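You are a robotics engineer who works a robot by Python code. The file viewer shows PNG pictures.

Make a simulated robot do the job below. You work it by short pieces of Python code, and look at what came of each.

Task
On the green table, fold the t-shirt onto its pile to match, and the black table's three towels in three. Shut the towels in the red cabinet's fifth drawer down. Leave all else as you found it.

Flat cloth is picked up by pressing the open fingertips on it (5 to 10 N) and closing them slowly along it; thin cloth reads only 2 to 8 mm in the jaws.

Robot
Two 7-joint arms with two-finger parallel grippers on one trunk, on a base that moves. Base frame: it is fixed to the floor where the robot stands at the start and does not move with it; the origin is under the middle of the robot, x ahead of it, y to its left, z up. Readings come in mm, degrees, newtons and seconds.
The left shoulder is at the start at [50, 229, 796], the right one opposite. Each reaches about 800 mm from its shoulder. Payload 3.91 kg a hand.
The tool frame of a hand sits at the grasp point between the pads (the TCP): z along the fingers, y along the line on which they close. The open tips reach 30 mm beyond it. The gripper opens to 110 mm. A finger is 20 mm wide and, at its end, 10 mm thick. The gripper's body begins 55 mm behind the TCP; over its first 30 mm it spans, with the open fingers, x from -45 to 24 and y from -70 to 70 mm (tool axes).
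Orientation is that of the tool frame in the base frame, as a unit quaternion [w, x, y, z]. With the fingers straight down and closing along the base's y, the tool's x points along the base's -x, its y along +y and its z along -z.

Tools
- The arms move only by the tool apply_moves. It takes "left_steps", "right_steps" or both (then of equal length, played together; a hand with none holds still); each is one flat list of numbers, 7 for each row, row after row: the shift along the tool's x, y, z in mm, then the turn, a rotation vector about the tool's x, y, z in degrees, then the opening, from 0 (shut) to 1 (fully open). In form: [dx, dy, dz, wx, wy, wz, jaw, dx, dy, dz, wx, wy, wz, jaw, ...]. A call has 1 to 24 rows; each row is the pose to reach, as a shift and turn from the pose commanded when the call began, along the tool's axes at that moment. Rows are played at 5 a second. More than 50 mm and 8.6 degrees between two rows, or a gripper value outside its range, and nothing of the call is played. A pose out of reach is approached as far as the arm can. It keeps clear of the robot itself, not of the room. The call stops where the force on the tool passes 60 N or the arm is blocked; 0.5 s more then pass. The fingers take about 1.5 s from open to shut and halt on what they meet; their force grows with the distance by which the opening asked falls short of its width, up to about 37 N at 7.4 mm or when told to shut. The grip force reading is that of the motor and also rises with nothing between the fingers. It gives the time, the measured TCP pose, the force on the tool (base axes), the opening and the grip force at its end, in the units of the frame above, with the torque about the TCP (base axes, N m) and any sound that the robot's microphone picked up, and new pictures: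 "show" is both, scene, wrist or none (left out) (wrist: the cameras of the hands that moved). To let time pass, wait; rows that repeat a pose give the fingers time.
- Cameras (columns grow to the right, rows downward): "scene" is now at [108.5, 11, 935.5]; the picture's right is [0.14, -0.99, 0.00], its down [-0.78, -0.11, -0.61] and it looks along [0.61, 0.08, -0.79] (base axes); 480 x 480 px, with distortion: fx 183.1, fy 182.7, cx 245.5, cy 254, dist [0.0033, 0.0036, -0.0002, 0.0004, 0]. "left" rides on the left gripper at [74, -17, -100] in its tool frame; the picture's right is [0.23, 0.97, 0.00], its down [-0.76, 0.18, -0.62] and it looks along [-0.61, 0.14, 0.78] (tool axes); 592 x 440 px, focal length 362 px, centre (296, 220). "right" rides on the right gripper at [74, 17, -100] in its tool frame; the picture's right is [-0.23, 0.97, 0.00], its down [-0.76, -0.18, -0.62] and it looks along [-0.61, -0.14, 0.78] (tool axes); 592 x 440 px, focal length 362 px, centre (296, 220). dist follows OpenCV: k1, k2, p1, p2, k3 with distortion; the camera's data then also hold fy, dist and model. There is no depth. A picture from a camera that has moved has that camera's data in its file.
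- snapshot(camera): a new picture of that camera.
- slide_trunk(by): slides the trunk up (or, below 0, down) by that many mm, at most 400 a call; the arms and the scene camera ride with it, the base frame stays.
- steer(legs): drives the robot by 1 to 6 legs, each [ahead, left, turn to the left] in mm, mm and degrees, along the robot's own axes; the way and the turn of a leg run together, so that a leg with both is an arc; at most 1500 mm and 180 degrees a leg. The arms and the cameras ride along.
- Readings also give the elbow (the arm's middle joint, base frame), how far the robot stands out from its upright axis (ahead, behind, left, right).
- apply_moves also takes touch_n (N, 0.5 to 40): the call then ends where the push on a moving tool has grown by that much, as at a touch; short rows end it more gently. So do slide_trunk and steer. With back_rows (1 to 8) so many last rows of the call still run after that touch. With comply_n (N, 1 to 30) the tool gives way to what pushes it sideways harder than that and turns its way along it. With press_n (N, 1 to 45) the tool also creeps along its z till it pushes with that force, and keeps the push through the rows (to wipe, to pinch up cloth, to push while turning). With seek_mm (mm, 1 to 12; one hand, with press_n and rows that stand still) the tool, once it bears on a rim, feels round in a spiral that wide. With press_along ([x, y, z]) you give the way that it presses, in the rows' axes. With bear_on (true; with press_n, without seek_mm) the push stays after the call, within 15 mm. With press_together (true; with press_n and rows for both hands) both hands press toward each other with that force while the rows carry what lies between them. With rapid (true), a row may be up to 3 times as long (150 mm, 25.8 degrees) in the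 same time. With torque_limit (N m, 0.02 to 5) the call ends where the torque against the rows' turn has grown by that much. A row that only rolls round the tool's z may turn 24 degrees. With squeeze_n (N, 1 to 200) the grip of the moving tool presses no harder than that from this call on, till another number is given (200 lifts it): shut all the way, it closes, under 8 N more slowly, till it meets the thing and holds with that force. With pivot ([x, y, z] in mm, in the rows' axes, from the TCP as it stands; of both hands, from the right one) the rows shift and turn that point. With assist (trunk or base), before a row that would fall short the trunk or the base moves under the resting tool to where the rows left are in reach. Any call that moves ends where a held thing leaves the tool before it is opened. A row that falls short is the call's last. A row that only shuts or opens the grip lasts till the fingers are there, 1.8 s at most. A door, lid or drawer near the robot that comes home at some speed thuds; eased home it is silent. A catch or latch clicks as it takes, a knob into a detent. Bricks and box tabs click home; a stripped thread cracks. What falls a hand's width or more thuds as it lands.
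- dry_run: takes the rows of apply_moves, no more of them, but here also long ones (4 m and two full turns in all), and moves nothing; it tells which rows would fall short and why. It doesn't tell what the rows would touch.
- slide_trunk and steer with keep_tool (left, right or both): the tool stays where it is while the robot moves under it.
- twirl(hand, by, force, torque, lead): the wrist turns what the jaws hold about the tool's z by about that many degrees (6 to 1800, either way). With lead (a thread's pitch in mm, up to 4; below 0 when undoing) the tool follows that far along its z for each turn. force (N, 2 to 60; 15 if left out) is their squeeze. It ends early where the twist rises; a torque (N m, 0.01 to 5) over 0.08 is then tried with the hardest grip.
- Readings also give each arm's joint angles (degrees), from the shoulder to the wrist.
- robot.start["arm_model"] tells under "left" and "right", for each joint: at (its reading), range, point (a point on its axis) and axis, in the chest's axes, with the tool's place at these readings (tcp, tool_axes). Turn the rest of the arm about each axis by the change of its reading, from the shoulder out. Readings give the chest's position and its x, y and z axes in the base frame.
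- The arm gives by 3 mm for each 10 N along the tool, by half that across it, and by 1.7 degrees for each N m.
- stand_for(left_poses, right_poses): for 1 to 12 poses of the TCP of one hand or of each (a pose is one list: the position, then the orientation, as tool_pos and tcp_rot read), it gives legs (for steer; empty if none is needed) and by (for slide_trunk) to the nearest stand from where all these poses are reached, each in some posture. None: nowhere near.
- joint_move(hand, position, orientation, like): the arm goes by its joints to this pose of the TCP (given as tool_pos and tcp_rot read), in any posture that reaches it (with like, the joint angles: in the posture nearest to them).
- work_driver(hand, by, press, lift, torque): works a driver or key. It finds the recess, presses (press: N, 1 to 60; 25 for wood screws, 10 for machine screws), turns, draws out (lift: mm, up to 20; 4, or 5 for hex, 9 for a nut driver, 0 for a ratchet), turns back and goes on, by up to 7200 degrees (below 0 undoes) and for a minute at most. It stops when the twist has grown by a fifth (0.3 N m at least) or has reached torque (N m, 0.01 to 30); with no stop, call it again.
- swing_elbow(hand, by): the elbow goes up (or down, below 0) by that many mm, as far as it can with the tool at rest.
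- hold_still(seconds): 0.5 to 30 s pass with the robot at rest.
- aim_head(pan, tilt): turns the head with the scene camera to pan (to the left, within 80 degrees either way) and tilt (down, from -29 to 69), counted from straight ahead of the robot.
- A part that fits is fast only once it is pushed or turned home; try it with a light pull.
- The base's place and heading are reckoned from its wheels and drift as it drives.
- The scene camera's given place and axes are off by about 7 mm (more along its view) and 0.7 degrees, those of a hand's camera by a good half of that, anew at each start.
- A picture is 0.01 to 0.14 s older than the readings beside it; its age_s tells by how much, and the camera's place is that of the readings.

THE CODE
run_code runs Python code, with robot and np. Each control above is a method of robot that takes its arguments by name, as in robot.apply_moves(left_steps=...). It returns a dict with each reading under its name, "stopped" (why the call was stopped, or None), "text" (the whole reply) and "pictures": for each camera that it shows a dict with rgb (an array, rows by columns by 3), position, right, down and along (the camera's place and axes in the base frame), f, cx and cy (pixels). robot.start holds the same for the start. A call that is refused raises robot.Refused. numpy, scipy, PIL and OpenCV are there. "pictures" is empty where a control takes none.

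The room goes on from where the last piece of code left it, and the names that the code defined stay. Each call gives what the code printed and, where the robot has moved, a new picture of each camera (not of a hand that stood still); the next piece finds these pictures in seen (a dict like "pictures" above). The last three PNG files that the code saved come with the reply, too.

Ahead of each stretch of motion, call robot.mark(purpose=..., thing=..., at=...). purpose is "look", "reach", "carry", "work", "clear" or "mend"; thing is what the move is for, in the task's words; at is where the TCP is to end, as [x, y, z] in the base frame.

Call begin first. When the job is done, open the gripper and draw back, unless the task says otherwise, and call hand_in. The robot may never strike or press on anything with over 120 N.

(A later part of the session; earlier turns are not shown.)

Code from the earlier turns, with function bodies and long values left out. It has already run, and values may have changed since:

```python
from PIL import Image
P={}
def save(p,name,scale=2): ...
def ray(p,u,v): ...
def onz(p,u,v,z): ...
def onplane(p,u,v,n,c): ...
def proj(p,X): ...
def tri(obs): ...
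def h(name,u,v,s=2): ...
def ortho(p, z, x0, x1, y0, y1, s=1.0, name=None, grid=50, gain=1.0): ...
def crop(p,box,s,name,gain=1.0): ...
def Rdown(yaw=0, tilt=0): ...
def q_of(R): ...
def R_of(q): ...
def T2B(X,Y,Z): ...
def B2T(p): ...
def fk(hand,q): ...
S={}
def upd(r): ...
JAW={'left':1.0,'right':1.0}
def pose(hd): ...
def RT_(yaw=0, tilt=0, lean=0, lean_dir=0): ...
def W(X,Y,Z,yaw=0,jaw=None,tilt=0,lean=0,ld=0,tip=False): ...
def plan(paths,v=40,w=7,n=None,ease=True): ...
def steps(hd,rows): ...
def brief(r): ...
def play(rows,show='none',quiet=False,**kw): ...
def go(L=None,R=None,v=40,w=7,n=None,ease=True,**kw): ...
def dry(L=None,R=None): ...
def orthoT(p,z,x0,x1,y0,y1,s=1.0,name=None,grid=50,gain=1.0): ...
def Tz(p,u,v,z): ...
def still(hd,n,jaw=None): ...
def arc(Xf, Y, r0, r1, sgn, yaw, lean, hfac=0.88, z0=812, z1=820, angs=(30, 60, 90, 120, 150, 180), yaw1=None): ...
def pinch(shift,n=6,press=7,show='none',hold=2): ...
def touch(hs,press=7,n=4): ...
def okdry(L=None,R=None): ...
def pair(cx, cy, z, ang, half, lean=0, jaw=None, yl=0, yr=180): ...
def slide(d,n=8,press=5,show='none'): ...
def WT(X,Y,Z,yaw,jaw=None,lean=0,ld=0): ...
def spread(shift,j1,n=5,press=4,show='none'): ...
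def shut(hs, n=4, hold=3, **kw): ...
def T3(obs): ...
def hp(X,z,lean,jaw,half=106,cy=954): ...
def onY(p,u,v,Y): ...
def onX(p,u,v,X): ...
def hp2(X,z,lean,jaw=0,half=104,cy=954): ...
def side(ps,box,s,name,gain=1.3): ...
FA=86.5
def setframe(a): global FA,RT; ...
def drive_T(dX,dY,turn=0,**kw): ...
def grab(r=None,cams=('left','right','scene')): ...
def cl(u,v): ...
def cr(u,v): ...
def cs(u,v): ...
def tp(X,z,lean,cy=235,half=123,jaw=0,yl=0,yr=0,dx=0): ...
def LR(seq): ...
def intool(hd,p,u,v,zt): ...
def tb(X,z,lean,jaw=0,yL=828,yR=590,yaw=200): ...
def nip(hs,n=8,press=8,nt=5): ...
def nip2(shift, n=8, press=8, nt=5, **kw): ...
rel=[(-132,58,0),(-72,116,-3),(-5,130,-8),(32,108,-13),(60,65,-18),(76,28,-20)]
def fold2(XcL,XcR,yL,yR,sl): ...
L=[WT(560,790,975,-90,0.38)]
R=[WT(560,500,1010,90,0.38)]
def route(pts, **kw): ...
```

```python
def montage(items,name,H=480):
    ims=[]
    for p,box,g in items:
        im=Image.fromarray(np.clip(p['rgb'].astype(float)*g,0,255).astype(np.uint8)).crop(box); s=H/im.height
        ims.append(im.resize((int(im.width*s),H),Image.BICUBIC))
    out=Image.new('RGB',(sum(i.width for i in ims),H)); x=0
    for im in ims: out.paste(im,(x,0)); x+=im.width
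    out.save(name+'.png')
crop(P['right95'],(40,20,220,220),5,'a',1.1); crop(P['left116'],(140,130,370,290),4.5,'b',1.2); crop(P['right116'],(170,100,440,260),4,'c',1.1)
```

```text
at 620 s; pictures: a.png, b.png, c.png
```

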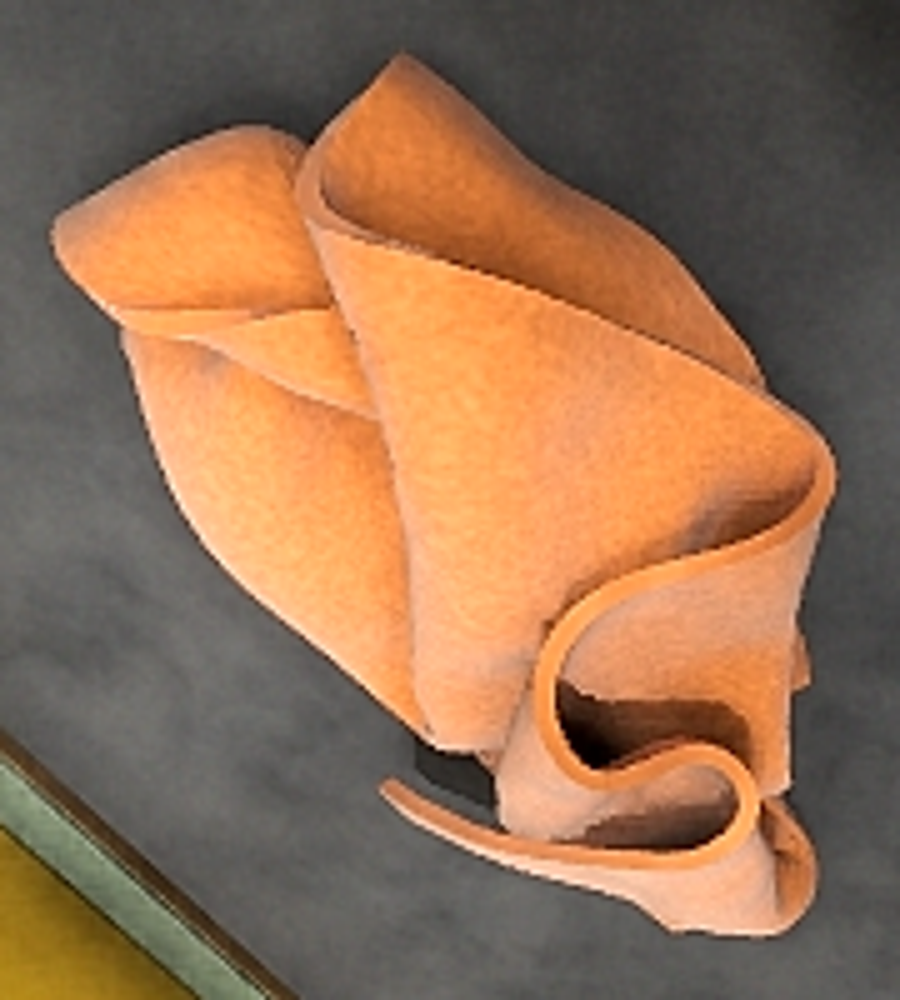

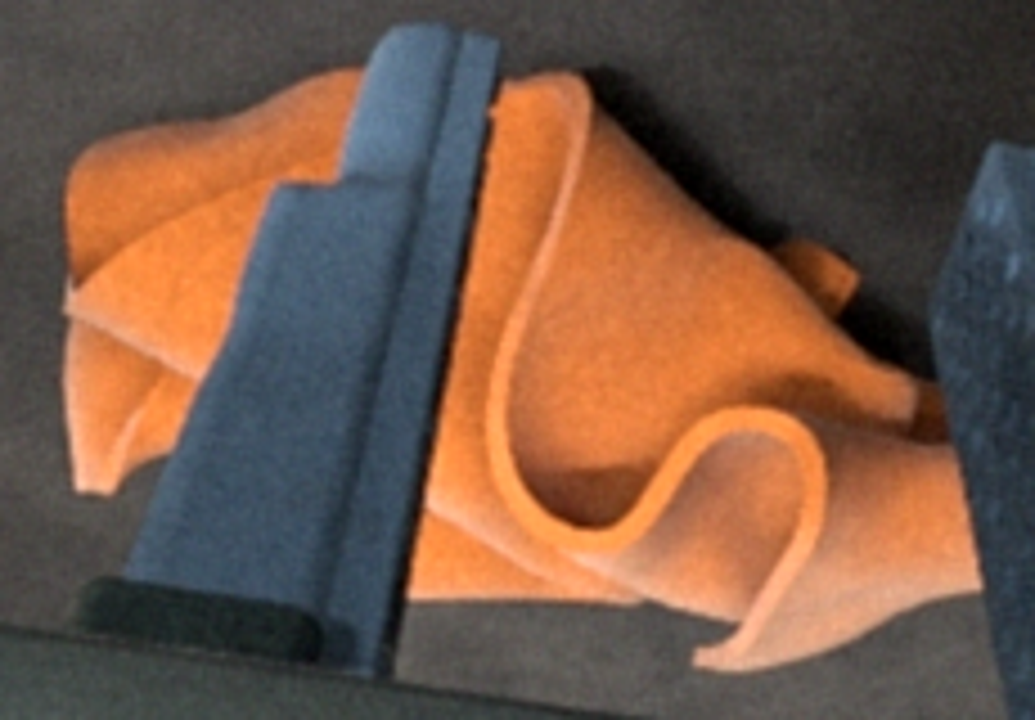

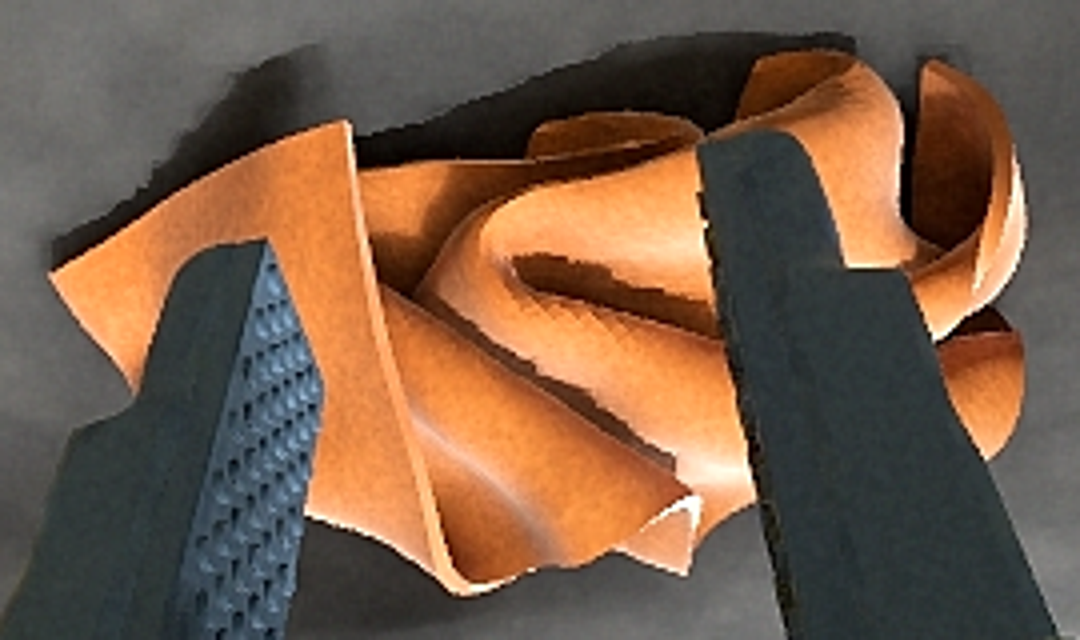

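```python
def a_(u,v): return (P['right95'],40+u/5-.5,20+v/5-.5)
def b_(u,v): return (P['left116'],140+u/4.5-.5,130+v/4.5-.5)
def c_(u,v): return (P['right116'],170+u/4-.5,100+v/4-.5)
print('P1',T3([b_(697,660),c_(347,122)]),T3([b_(697,660),c_(347,122),a_(383,788)]))
print('T',T3([b_(815,450),c_(455,590)]))
print('Q',Tz(*c_(50,272),808),Tz(*c_(50,272),815))
print('peek',Tz(*b_(860,275),806),Tz(*b_(805,242),806),Tz(*b_(835,315),806))
print('near right',Tz(*c_(928,62),806), T3([b_(85,490),c_(928,62)]))
for t in ((360,220),(390,380),(420,490)): print([Tz(*c_(*t),z).round() for z in(860,875)])
```

```text
P1 (array([1718., -165.,  820.]), [0.8, 0.8]) (array([1721., -161.,  820.]), [4.6, 3.9, 7.7])
T (array([1718.,  -54.,  865.]), [2.4, 2.4])
Q [1810.7 -137.2  808. ] [1807.2 -140.6  815. ]
peek [1728.6  -50.1  806. ] [1714.5  -44.4  806. ] [1726.2  -61.7  806. ]
near right [1582.8 -141.1  806. ] (array([1574., -143.,  814.]), [10.0, 10.0])
[array([1714., -159.,  860.]), array([1711., -167.,  875.])]
[array([1720., -117.,  860.]), array([1716., -127.,  875.])]
[array([1722.,  -84.,  860.]), array([1718.,  -95.,  875.])]
at 620 s; pictures: none, as the robot has not moved
```

```python
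robot.mark(purpose='reach',thing='orange towel, free corner',at=list(T2B(1728,-150,848)))
R=[WT(1710,-200,930,30,0.42,lean=25,ld=90),WT(1728,-178,836,0,0.42,lean=43,ld=90)]
print(okdry(None,R+[WT(1728,-126,827,0,0.42,lean=43,ld=90)]))
if okdry(None,R):
    r=go(None,R,show='both'); grab(r)
    save(P['right'],'a',1.7)
```

```text
True
left T [1666.8   64.7 1004.1] F [-0.2, -0.2, -0.3] gap 43.7 grip 0.0 q [ 86  11 -83  80  85 -95 -21] elb [1541.  338. 1167.]
right T [1728.2 -199.2  857.9] F [0.2, 0.6, 0.5] gap 45.6 grip 0.0 q [ 57  43 -64  56 113 -75  -1] elb [1436. -357. 1064.]
t 624.3 stopped: None ["right joints allow a turn about the tool's z of: [180.0, -170.0]", 'stops so far: 2']
pics 117
at 624 s; pictures: scene, right, a.png
```

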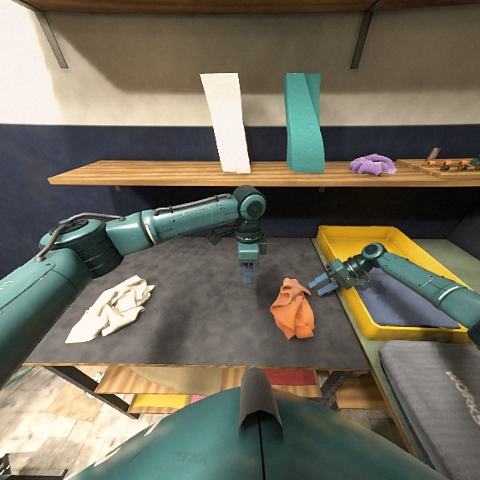

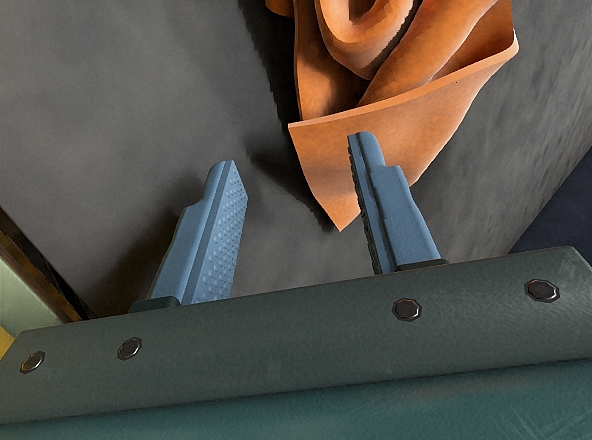

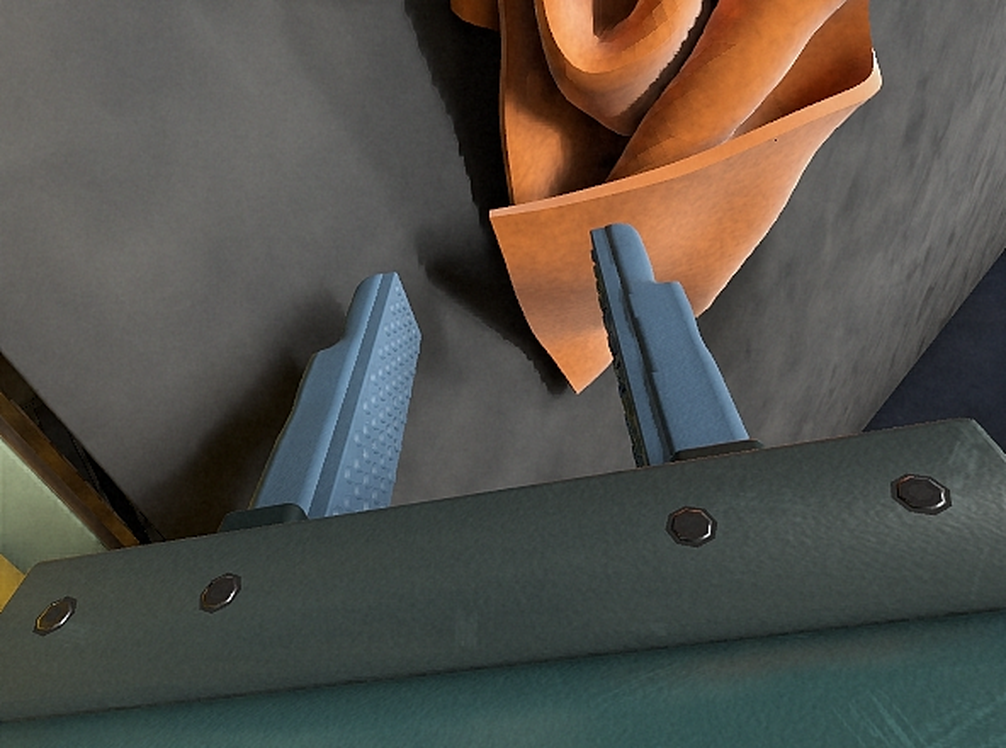

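```python
grab()
save(P['right'],'r',1.6); save(P['scene'],'s',2); save(P['left'],'l',1.6)
for hd in('left','right'):
    p,R=pose(hd); print(hd,B2T(p+30*R[:,2]),S[hd+'_joint angles'],JAW[hd])
print(rel)
```

```text
pics 118
left [1666.9   64.6  974.1] [85.7, 11.0, -82.8, 80.5, 84.6, -95.3, -20.9] 0.38
right [1728.2 -178.8  835.9] [57.0, 42.7, -64.1, 55.6, 112.9, -75.4, -1.1] 0.42
[(-132, 58, 0), (-72, 116, -3), (-5, 130, -8), (32, 108, -13), (60, 65, -18), (76, 28, -20)]
at 624 s; pictures: r.png, s.png, l.png
```

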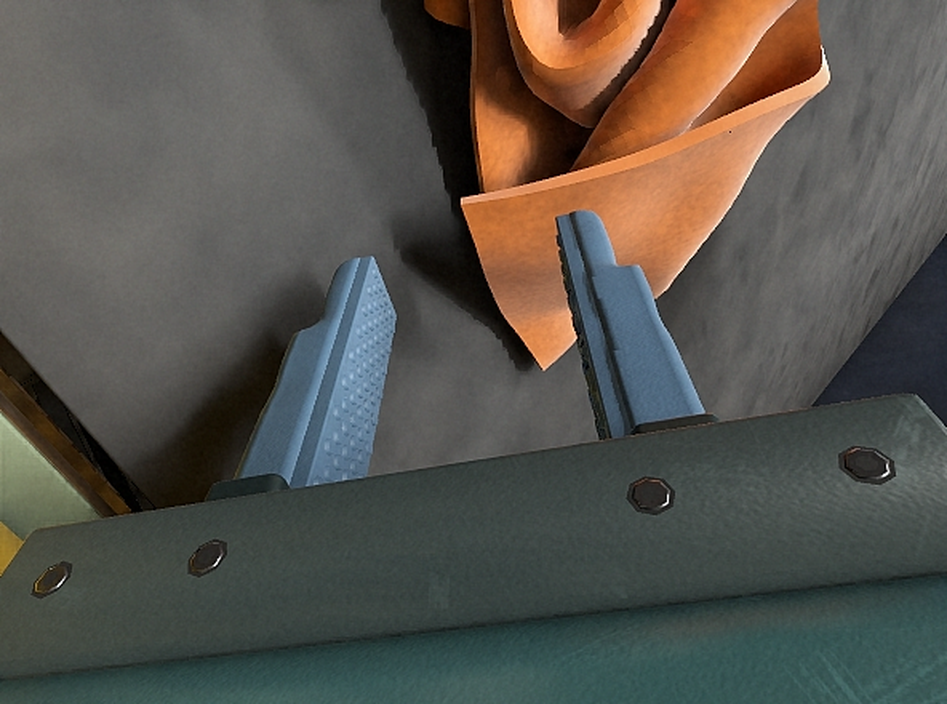

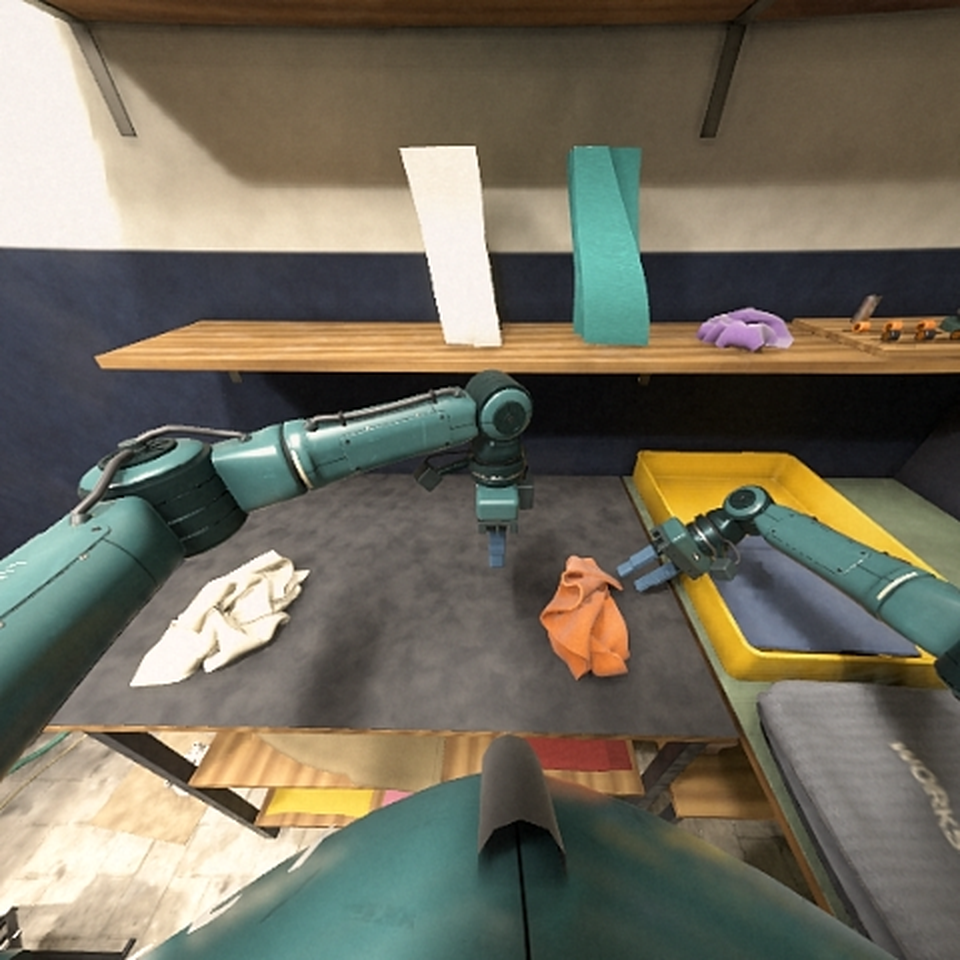

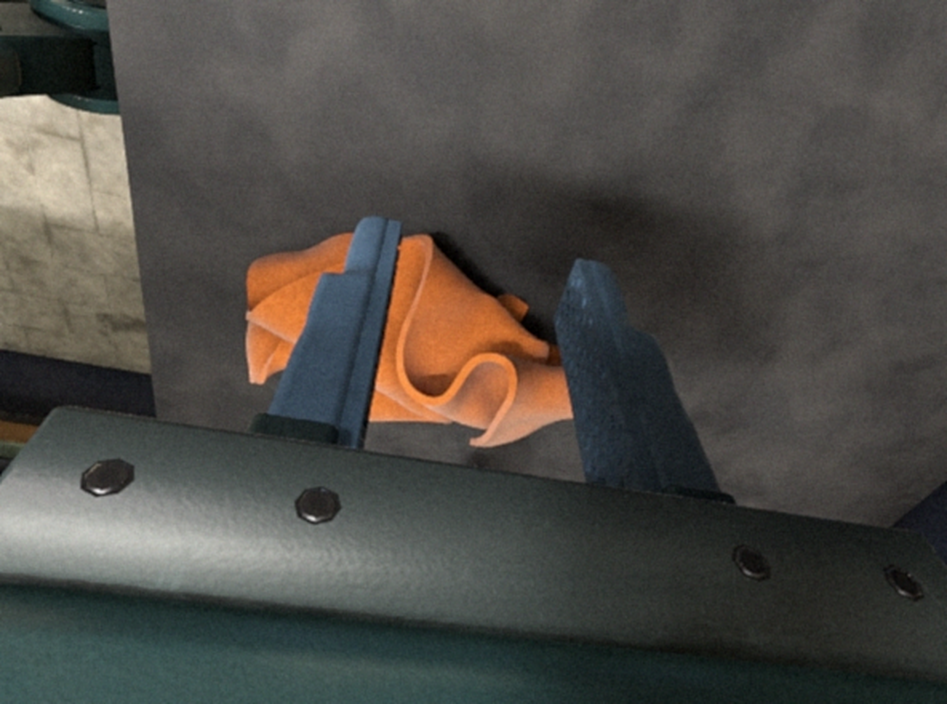

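```python
robot.mark(purpose='reach',thing='orange towel corner',at=[float(x) for x in WT(1728,-128,827,0,0.42,lean=43,ld=90)[0]])
r=go(R=[WT(1728,-166,827,0,0.42,lean=43,ld=90),WT(1728,-128,827,0,0.42,lean=43,ld=90)],v=14,touch_n=12,show='both')
grab(r)
save(P['right'],'r',1.6); crop(P['scene'],(240,240,360,360),7,'s'); save(P['left'],'l',1.6)
```

```text
left T [1666.8   64.8 1004.1] F [-0.2, -0.1, -0.3] gap 43.7 grip 0.0 q [ 86  11 -83  80  84 -95 -21] elb [1541.  338. 1167.]
right T [1728.  -148.3  849.1] F [0.2, 0.4, 0.6] gap 45.6 grip 0.0 q [ 56  40 -67  60 112 -70   4] elb [1443. -344. 1057.]
t 626.9 stopped: None ["right joints allow a turn about the tool's z of: [170.0, -170.0]", 'stops so far: 2']
pics 119
at 627 s; pictures: scene, right, r.png, s.png, l.png
```

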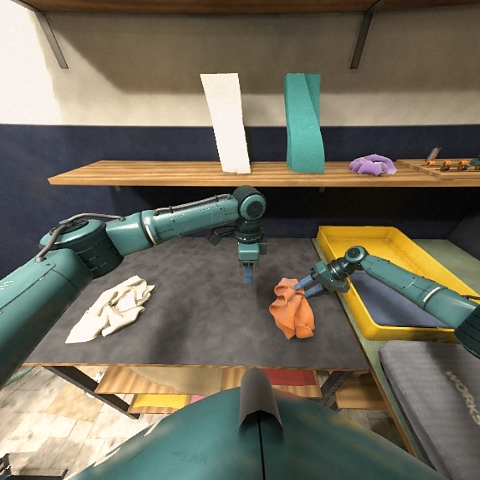

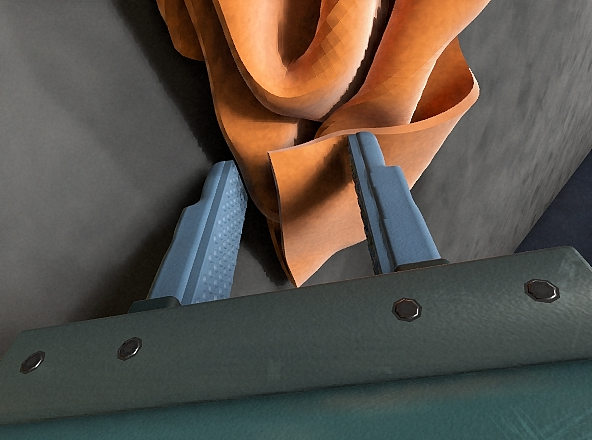

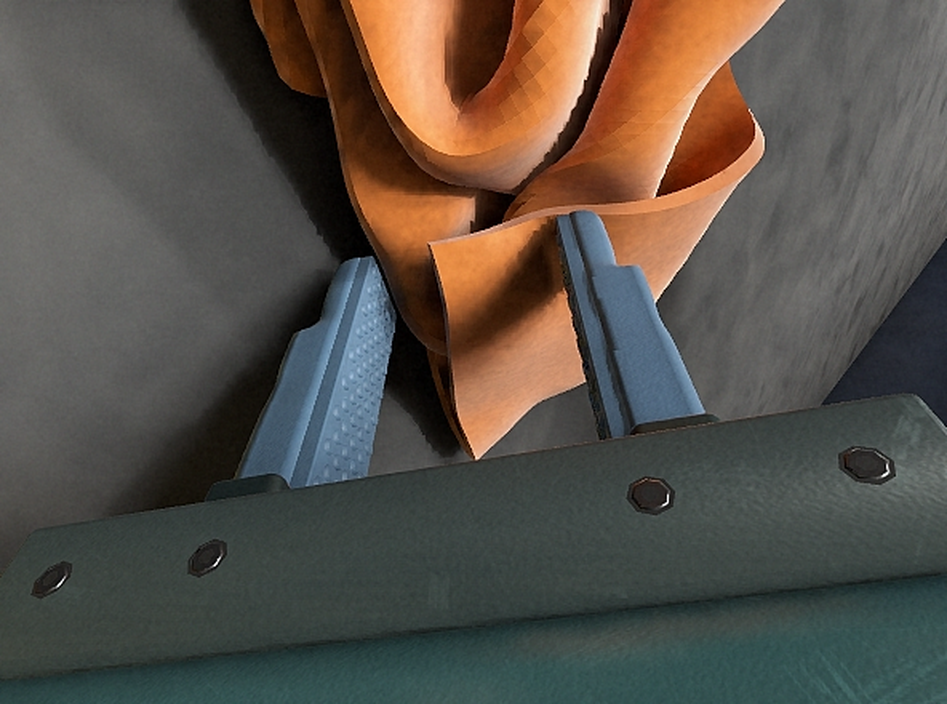

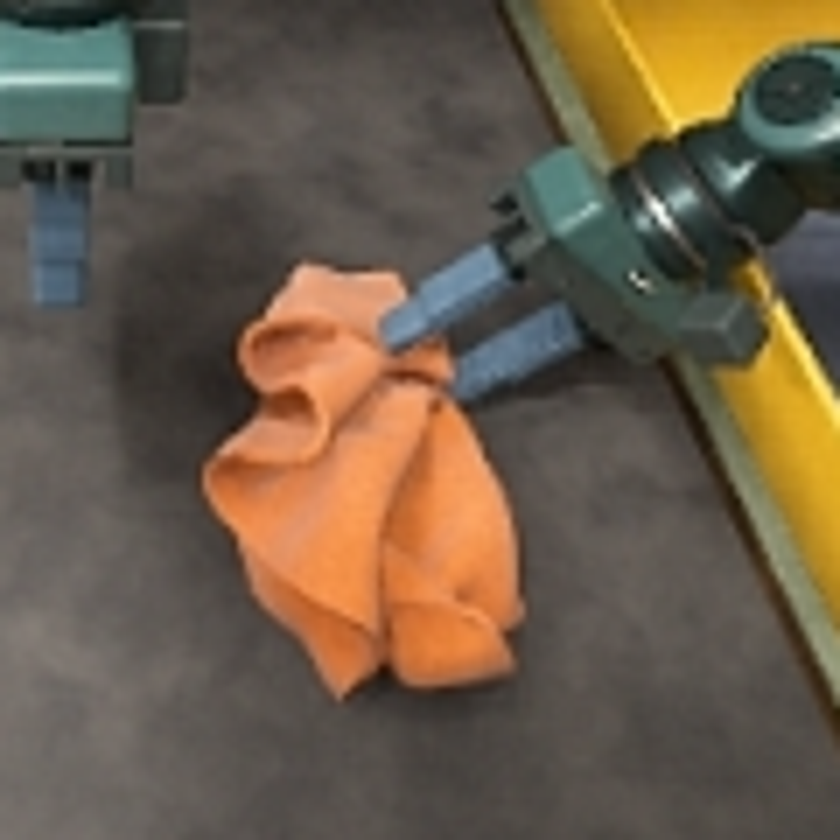

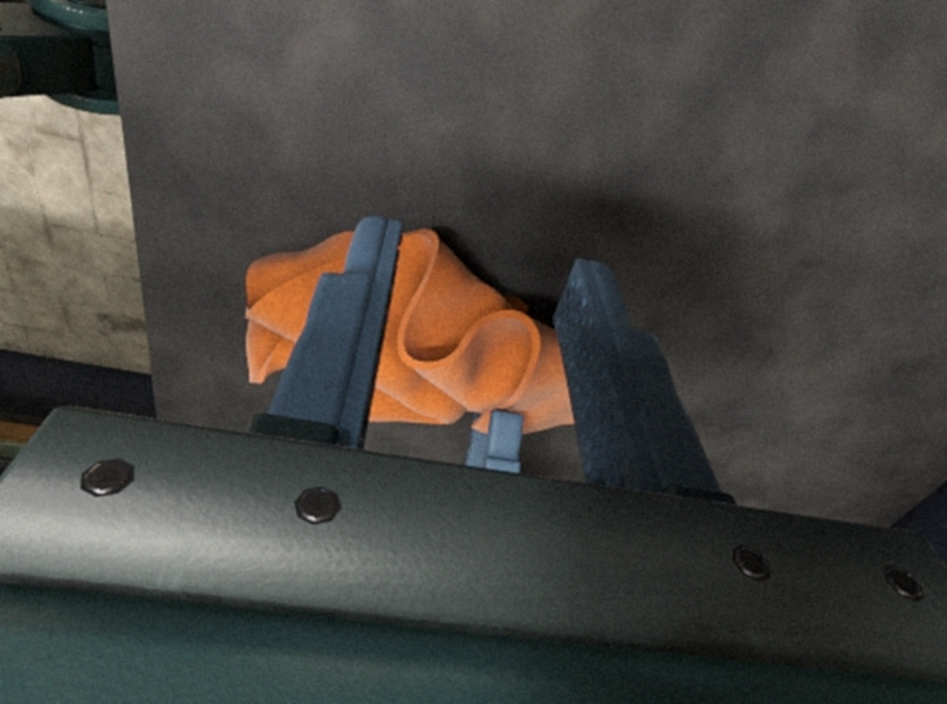

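```python
X,e=tri([(P['right'],268,152),(P['left'],296,268)]); print(B2T(X),e)
p,R=pose('right'); print(R.T@(X-p))
X,e=tri([(P['right'],268,152),(P['scene'],304.8,295)]); print(B2T(X),e, R.T@(X-p))
for zt in (10,20,30,40): print(zt,intool('right',P['right'],268,152,zt),intool('right',P['right'],222,161,zt),intool('right',P['right'],350,134,zt))
crop(P['left'],(260,220,360,310),8,'l')
```

```text
[1714.1 -140.1  829.9] [0.4, 0.4]
[13.9 -7.2 19.5]
[1716.2 -140.8  835.4] [5.1, 5.1] [11.7 -3.9 15.1]
10 [19. -5. 10.] [ 19. -22.  10.] [19. 22. 10.]
20 [14. -7. 20.] [ 14. -25.  20.] [14. 23. 20.]
30 [ 9. -9. 30.] [  9. -29.  30.] [ 9. 23. 30.]
40 [  4. -11.  40.] [  5. -32.  40.] [ 5. 24. 40.]
at 627 s; pictures: l.png
```

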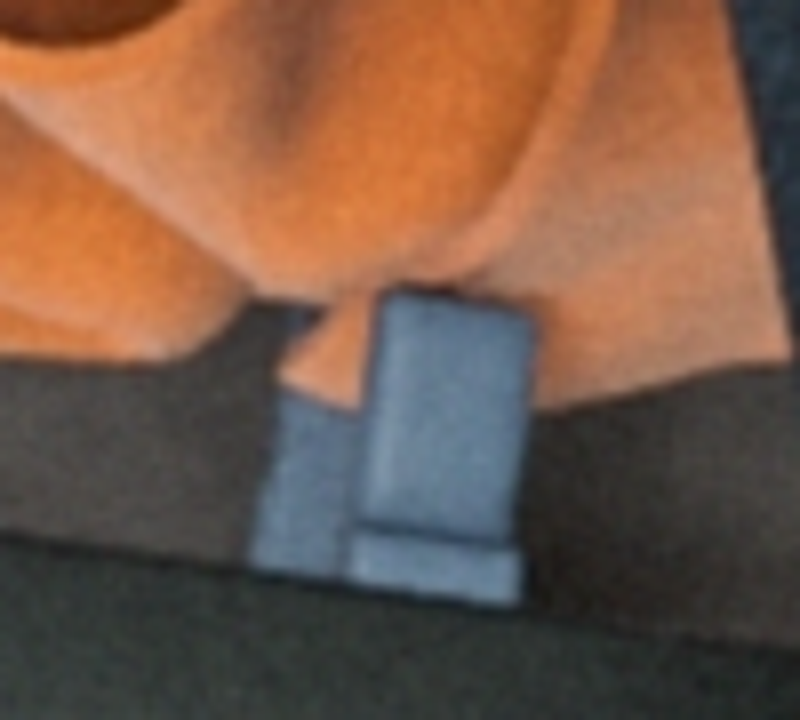

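```python
robot.mark(purpose='reach',thing='orange towel corner',at=[float(x) for x in pose('right')[0]])
p,R0=pose('right'); j0=JAW['right']; d=T2B(0,-3,-4)
js=list(np.linspace(j0,0.12,8)[1:])
rows={'right':[(p+d*(j0-j)/(j0-0.05),R0,j) for j in js]+[(p+d*0.9,R0,0.0),(p+d,R0,0.0),(p+d*1.1,R0,0.0)]}
r=play(rows,show='both')
grab(r)
save(P['right'],'r',1.6); crop(P['scene'],(240,240,360,360),7,'s'); crop(P['left'],(150,120,400,310),4,'l')
```

```text
left T [1666.7   64.7 1004.2] F [-0.1, -0.1, -0.2] gap 43.7 grip 0.0 q [ 86  11 -83  80  84 -95 -21] elb [1541.  338. 1167.]
right T [1727.9 -151.7  845.3] F [0.6, 0.5, 1.4] gap 7.2 grip 16.5 q [ 56  40 -66  59 112 -70   3] elb [1443. -344. 1055.]
t 635.4 stopped: None ["right joints allow a turn about the tool's z of: [170.0, -170.0]", 'stops so far: 2']
pics 120
at 635 s; pictures: scene, right, r.png, s.png, l.png
```

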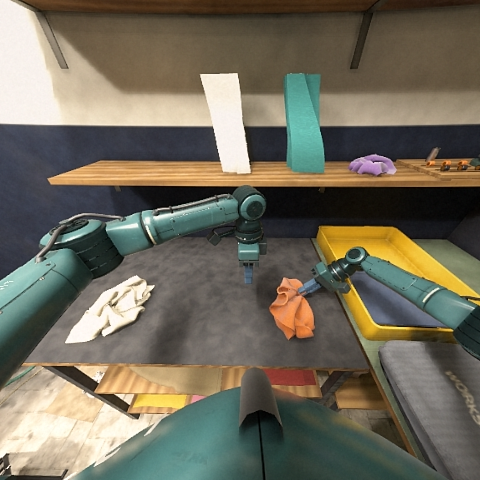

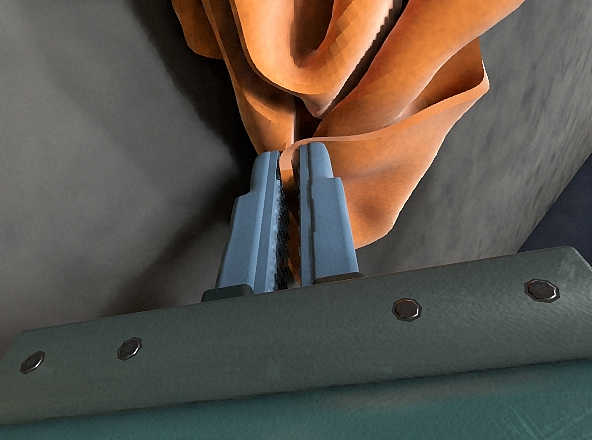

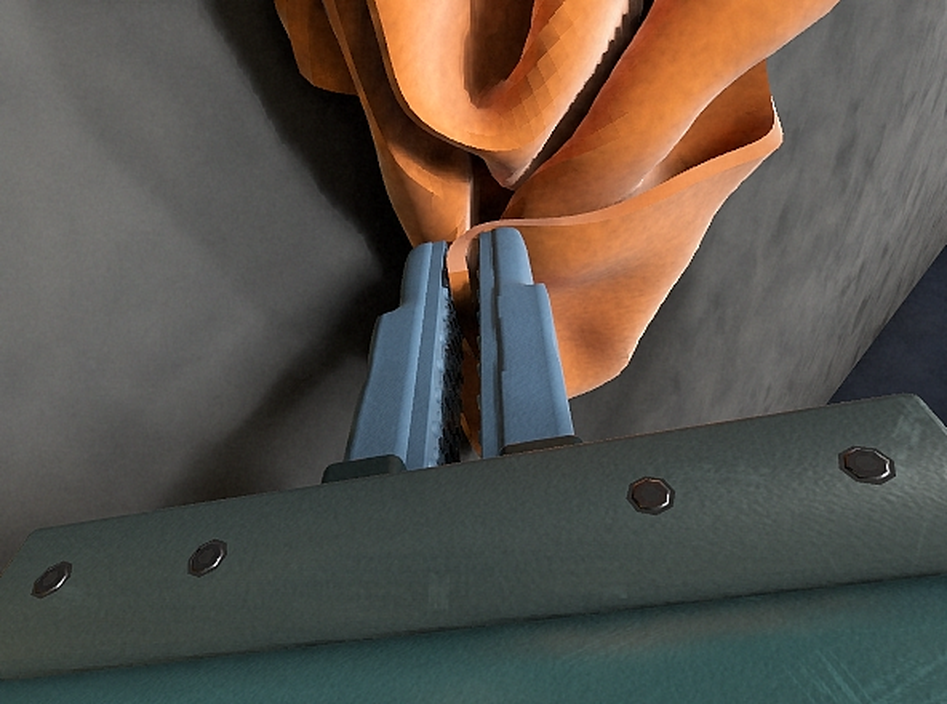

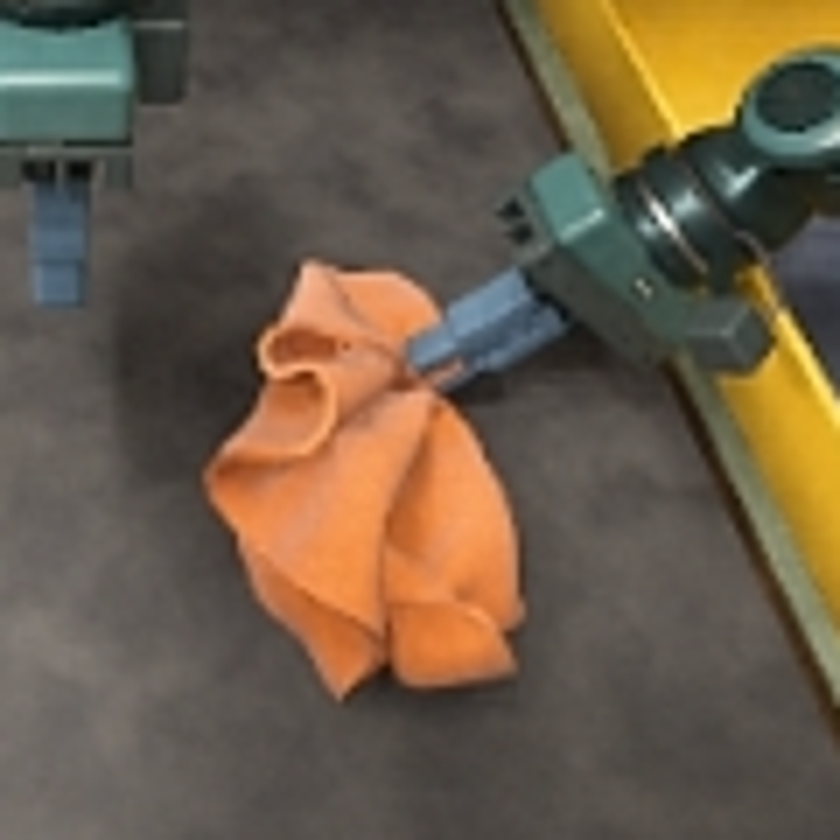

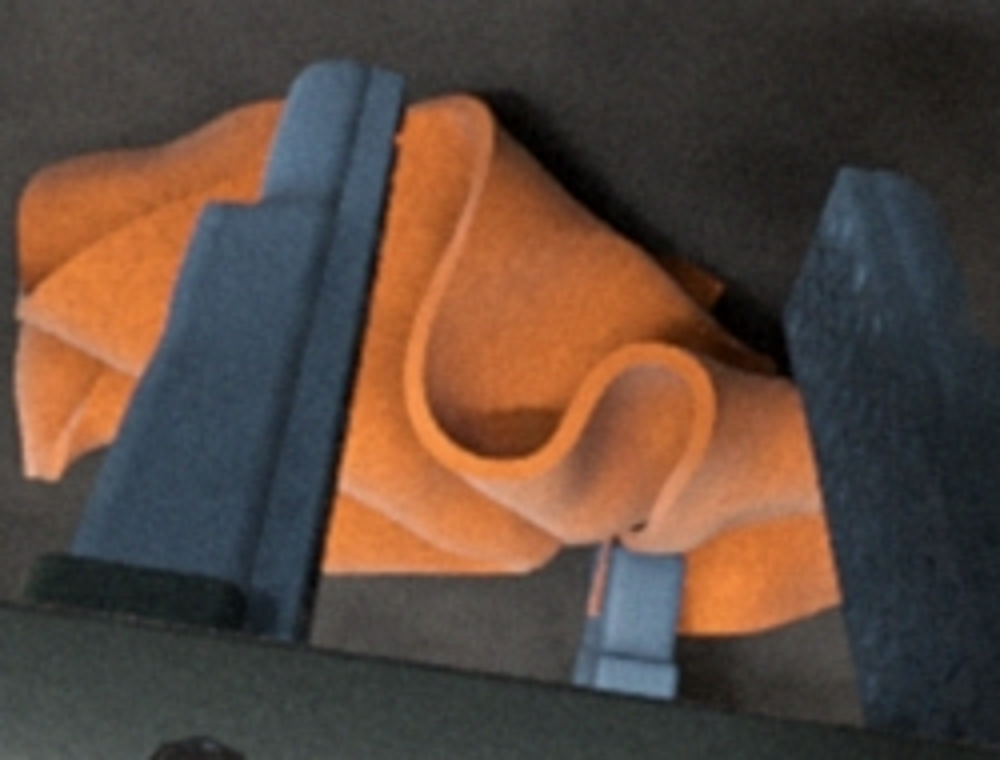

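```python
r=robot.snapshot(camera='right'); print(r['text'])
crop(r['pictures']['right'],(230,110,370,300),5,'r',1.5)
crop(seen['right'],(230,110,370,300),5,'r2',1.5)
```

```text
taken
at 635 s; pictures: r.png, r2.png
```

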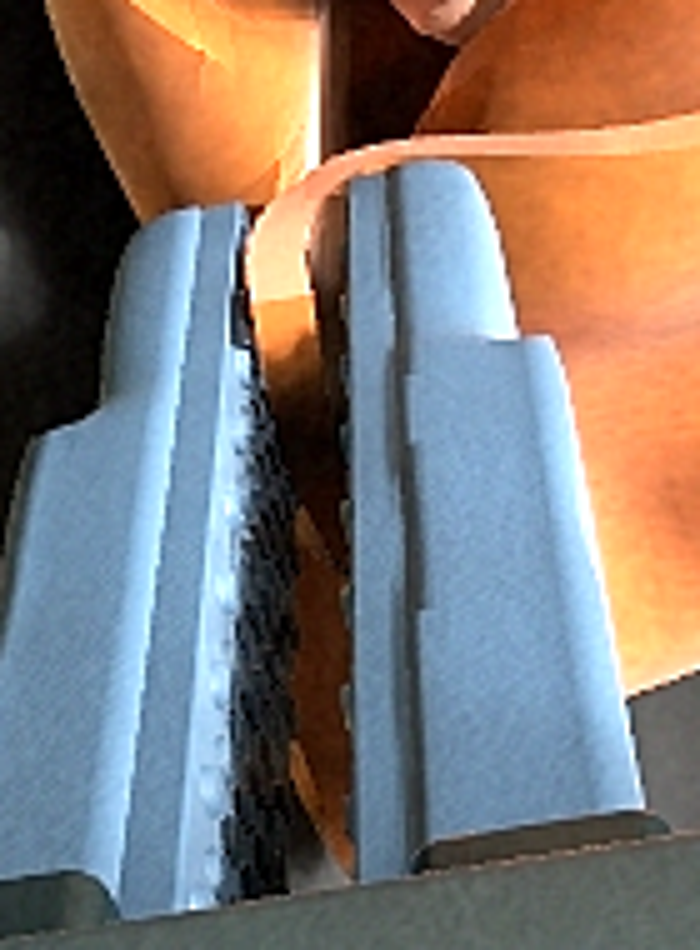

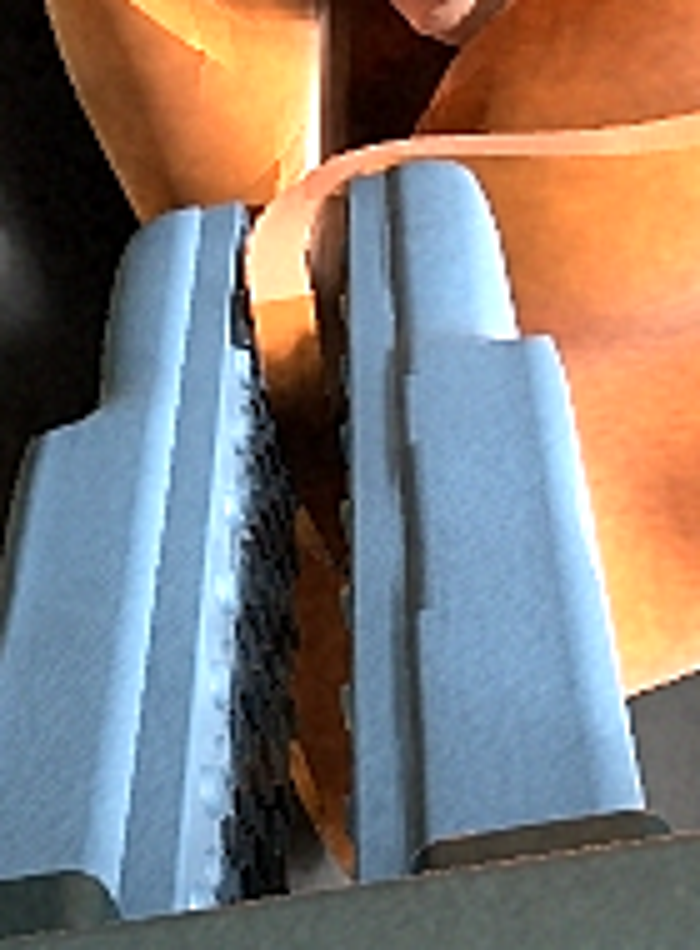

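```python
Rr=[WT(1722,-140,870,5,0,lean=36,ld=90),WT(1695,-140,960,45,0,lean=18,ld=60),WT(1660,-130,1050,90,0,lean=22,ld=0)]
print(okdry(R=Rr))
robot.mark(purpose='carry',thing='orange towel',at=[float(x) for x in Rr[-1][0]])
r=go(R=Rr,v=24,w=6,show='both')
grab(r)
save(P['right'],'r',1.6); crop(P['scene'],(200,180,380,360),5,'s'); save(P['left'],'l',1.6)
```

```text
True
left T [1666.9   64.7 1004.1] F [-0.1, -0.4, -0.2] gap 43.7 grip 0.1 q [ 86  11 -83  80  84 -95 -21] elb [1541.  338. 1168.]
right T [1649.7 -129.7 1077.3] F [0.0, 0.0, -0.2] gap 4.9 grip 36.8 q [ 88  51 -76 117  75 -93 -27] elb [1440. -388. 1188.]
t 640.1 stopped: None ["right joints allow a turn about the tool's z of: [200.0, -140.0]", 'stops so far: 2']
pics 121
at 641 s; pictures: scene, right, r.png, s.png, l.png
```

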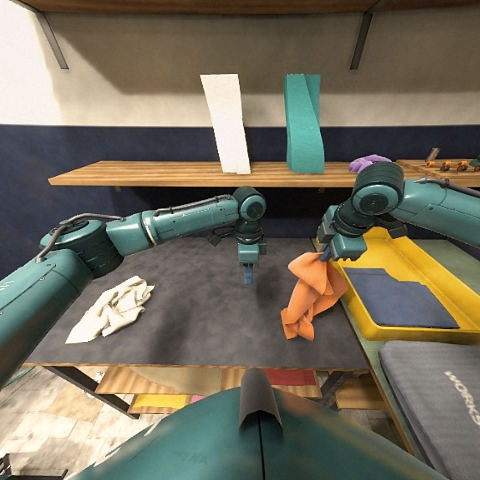

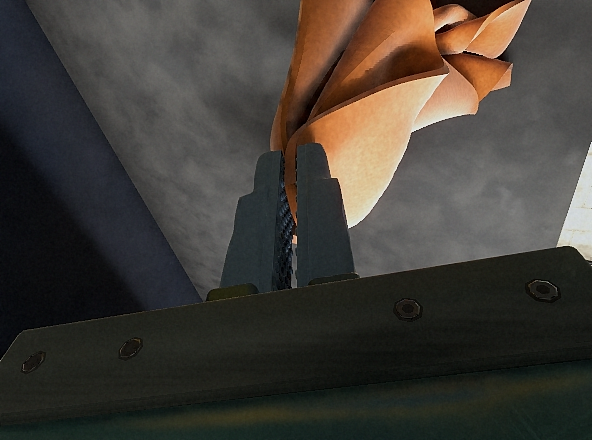

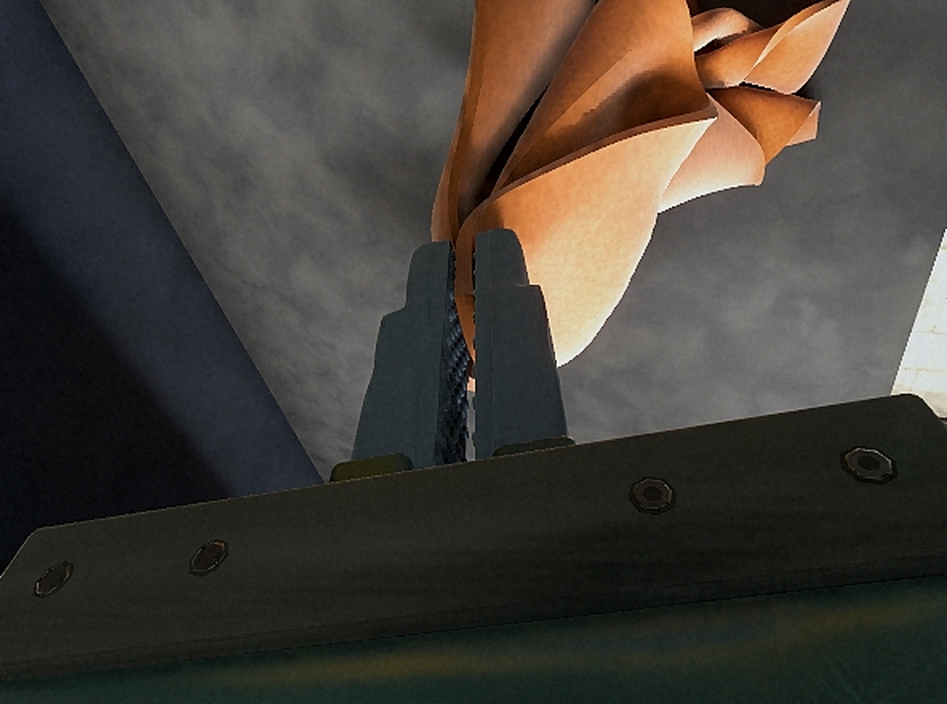

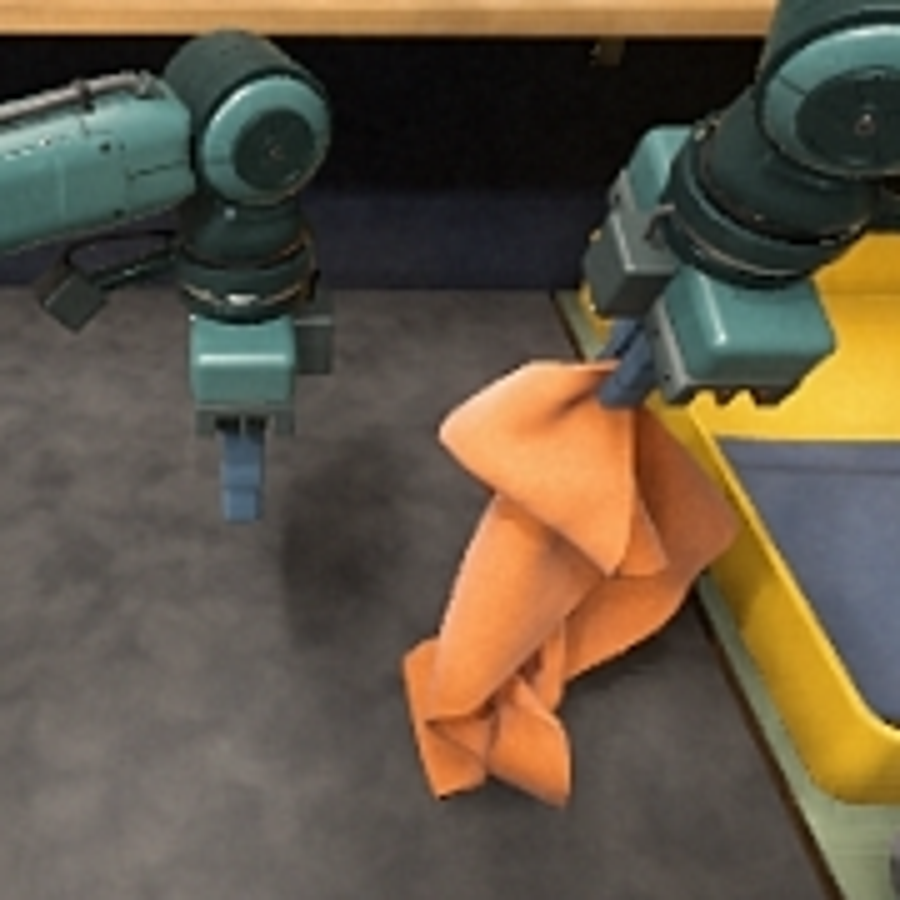

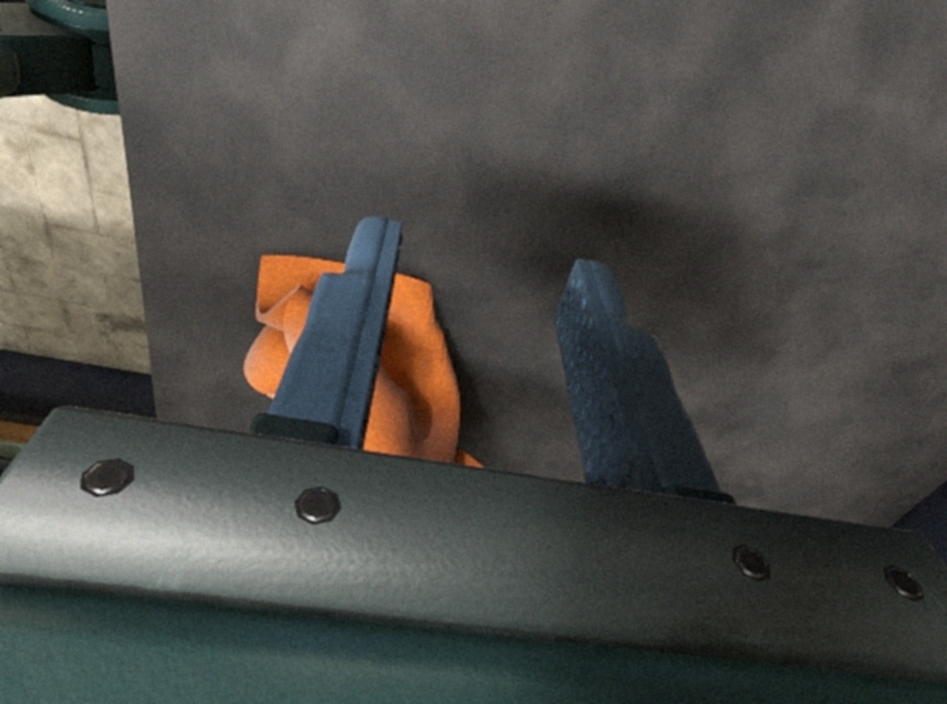

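```python
ims=[robot.snapshot(camera='scene')['pictures']['scene']['rgb'].astype(float) for i in range(4)]
q=dict(P['scene']); q['rgb']=np.mean(ims,0).astype(np.uint8); P['sceneavg']=q
crop(q,(270,235,360,350),9,'s',1.0)
crop(P['right'],(230,0,560,260),3.2,'r',1.2)
crop(P['right118'],(230,0,560,260),3.2,'r2',1.2)
```

```text
at 642 s; pictures: s.png, r.png, r2.png
```

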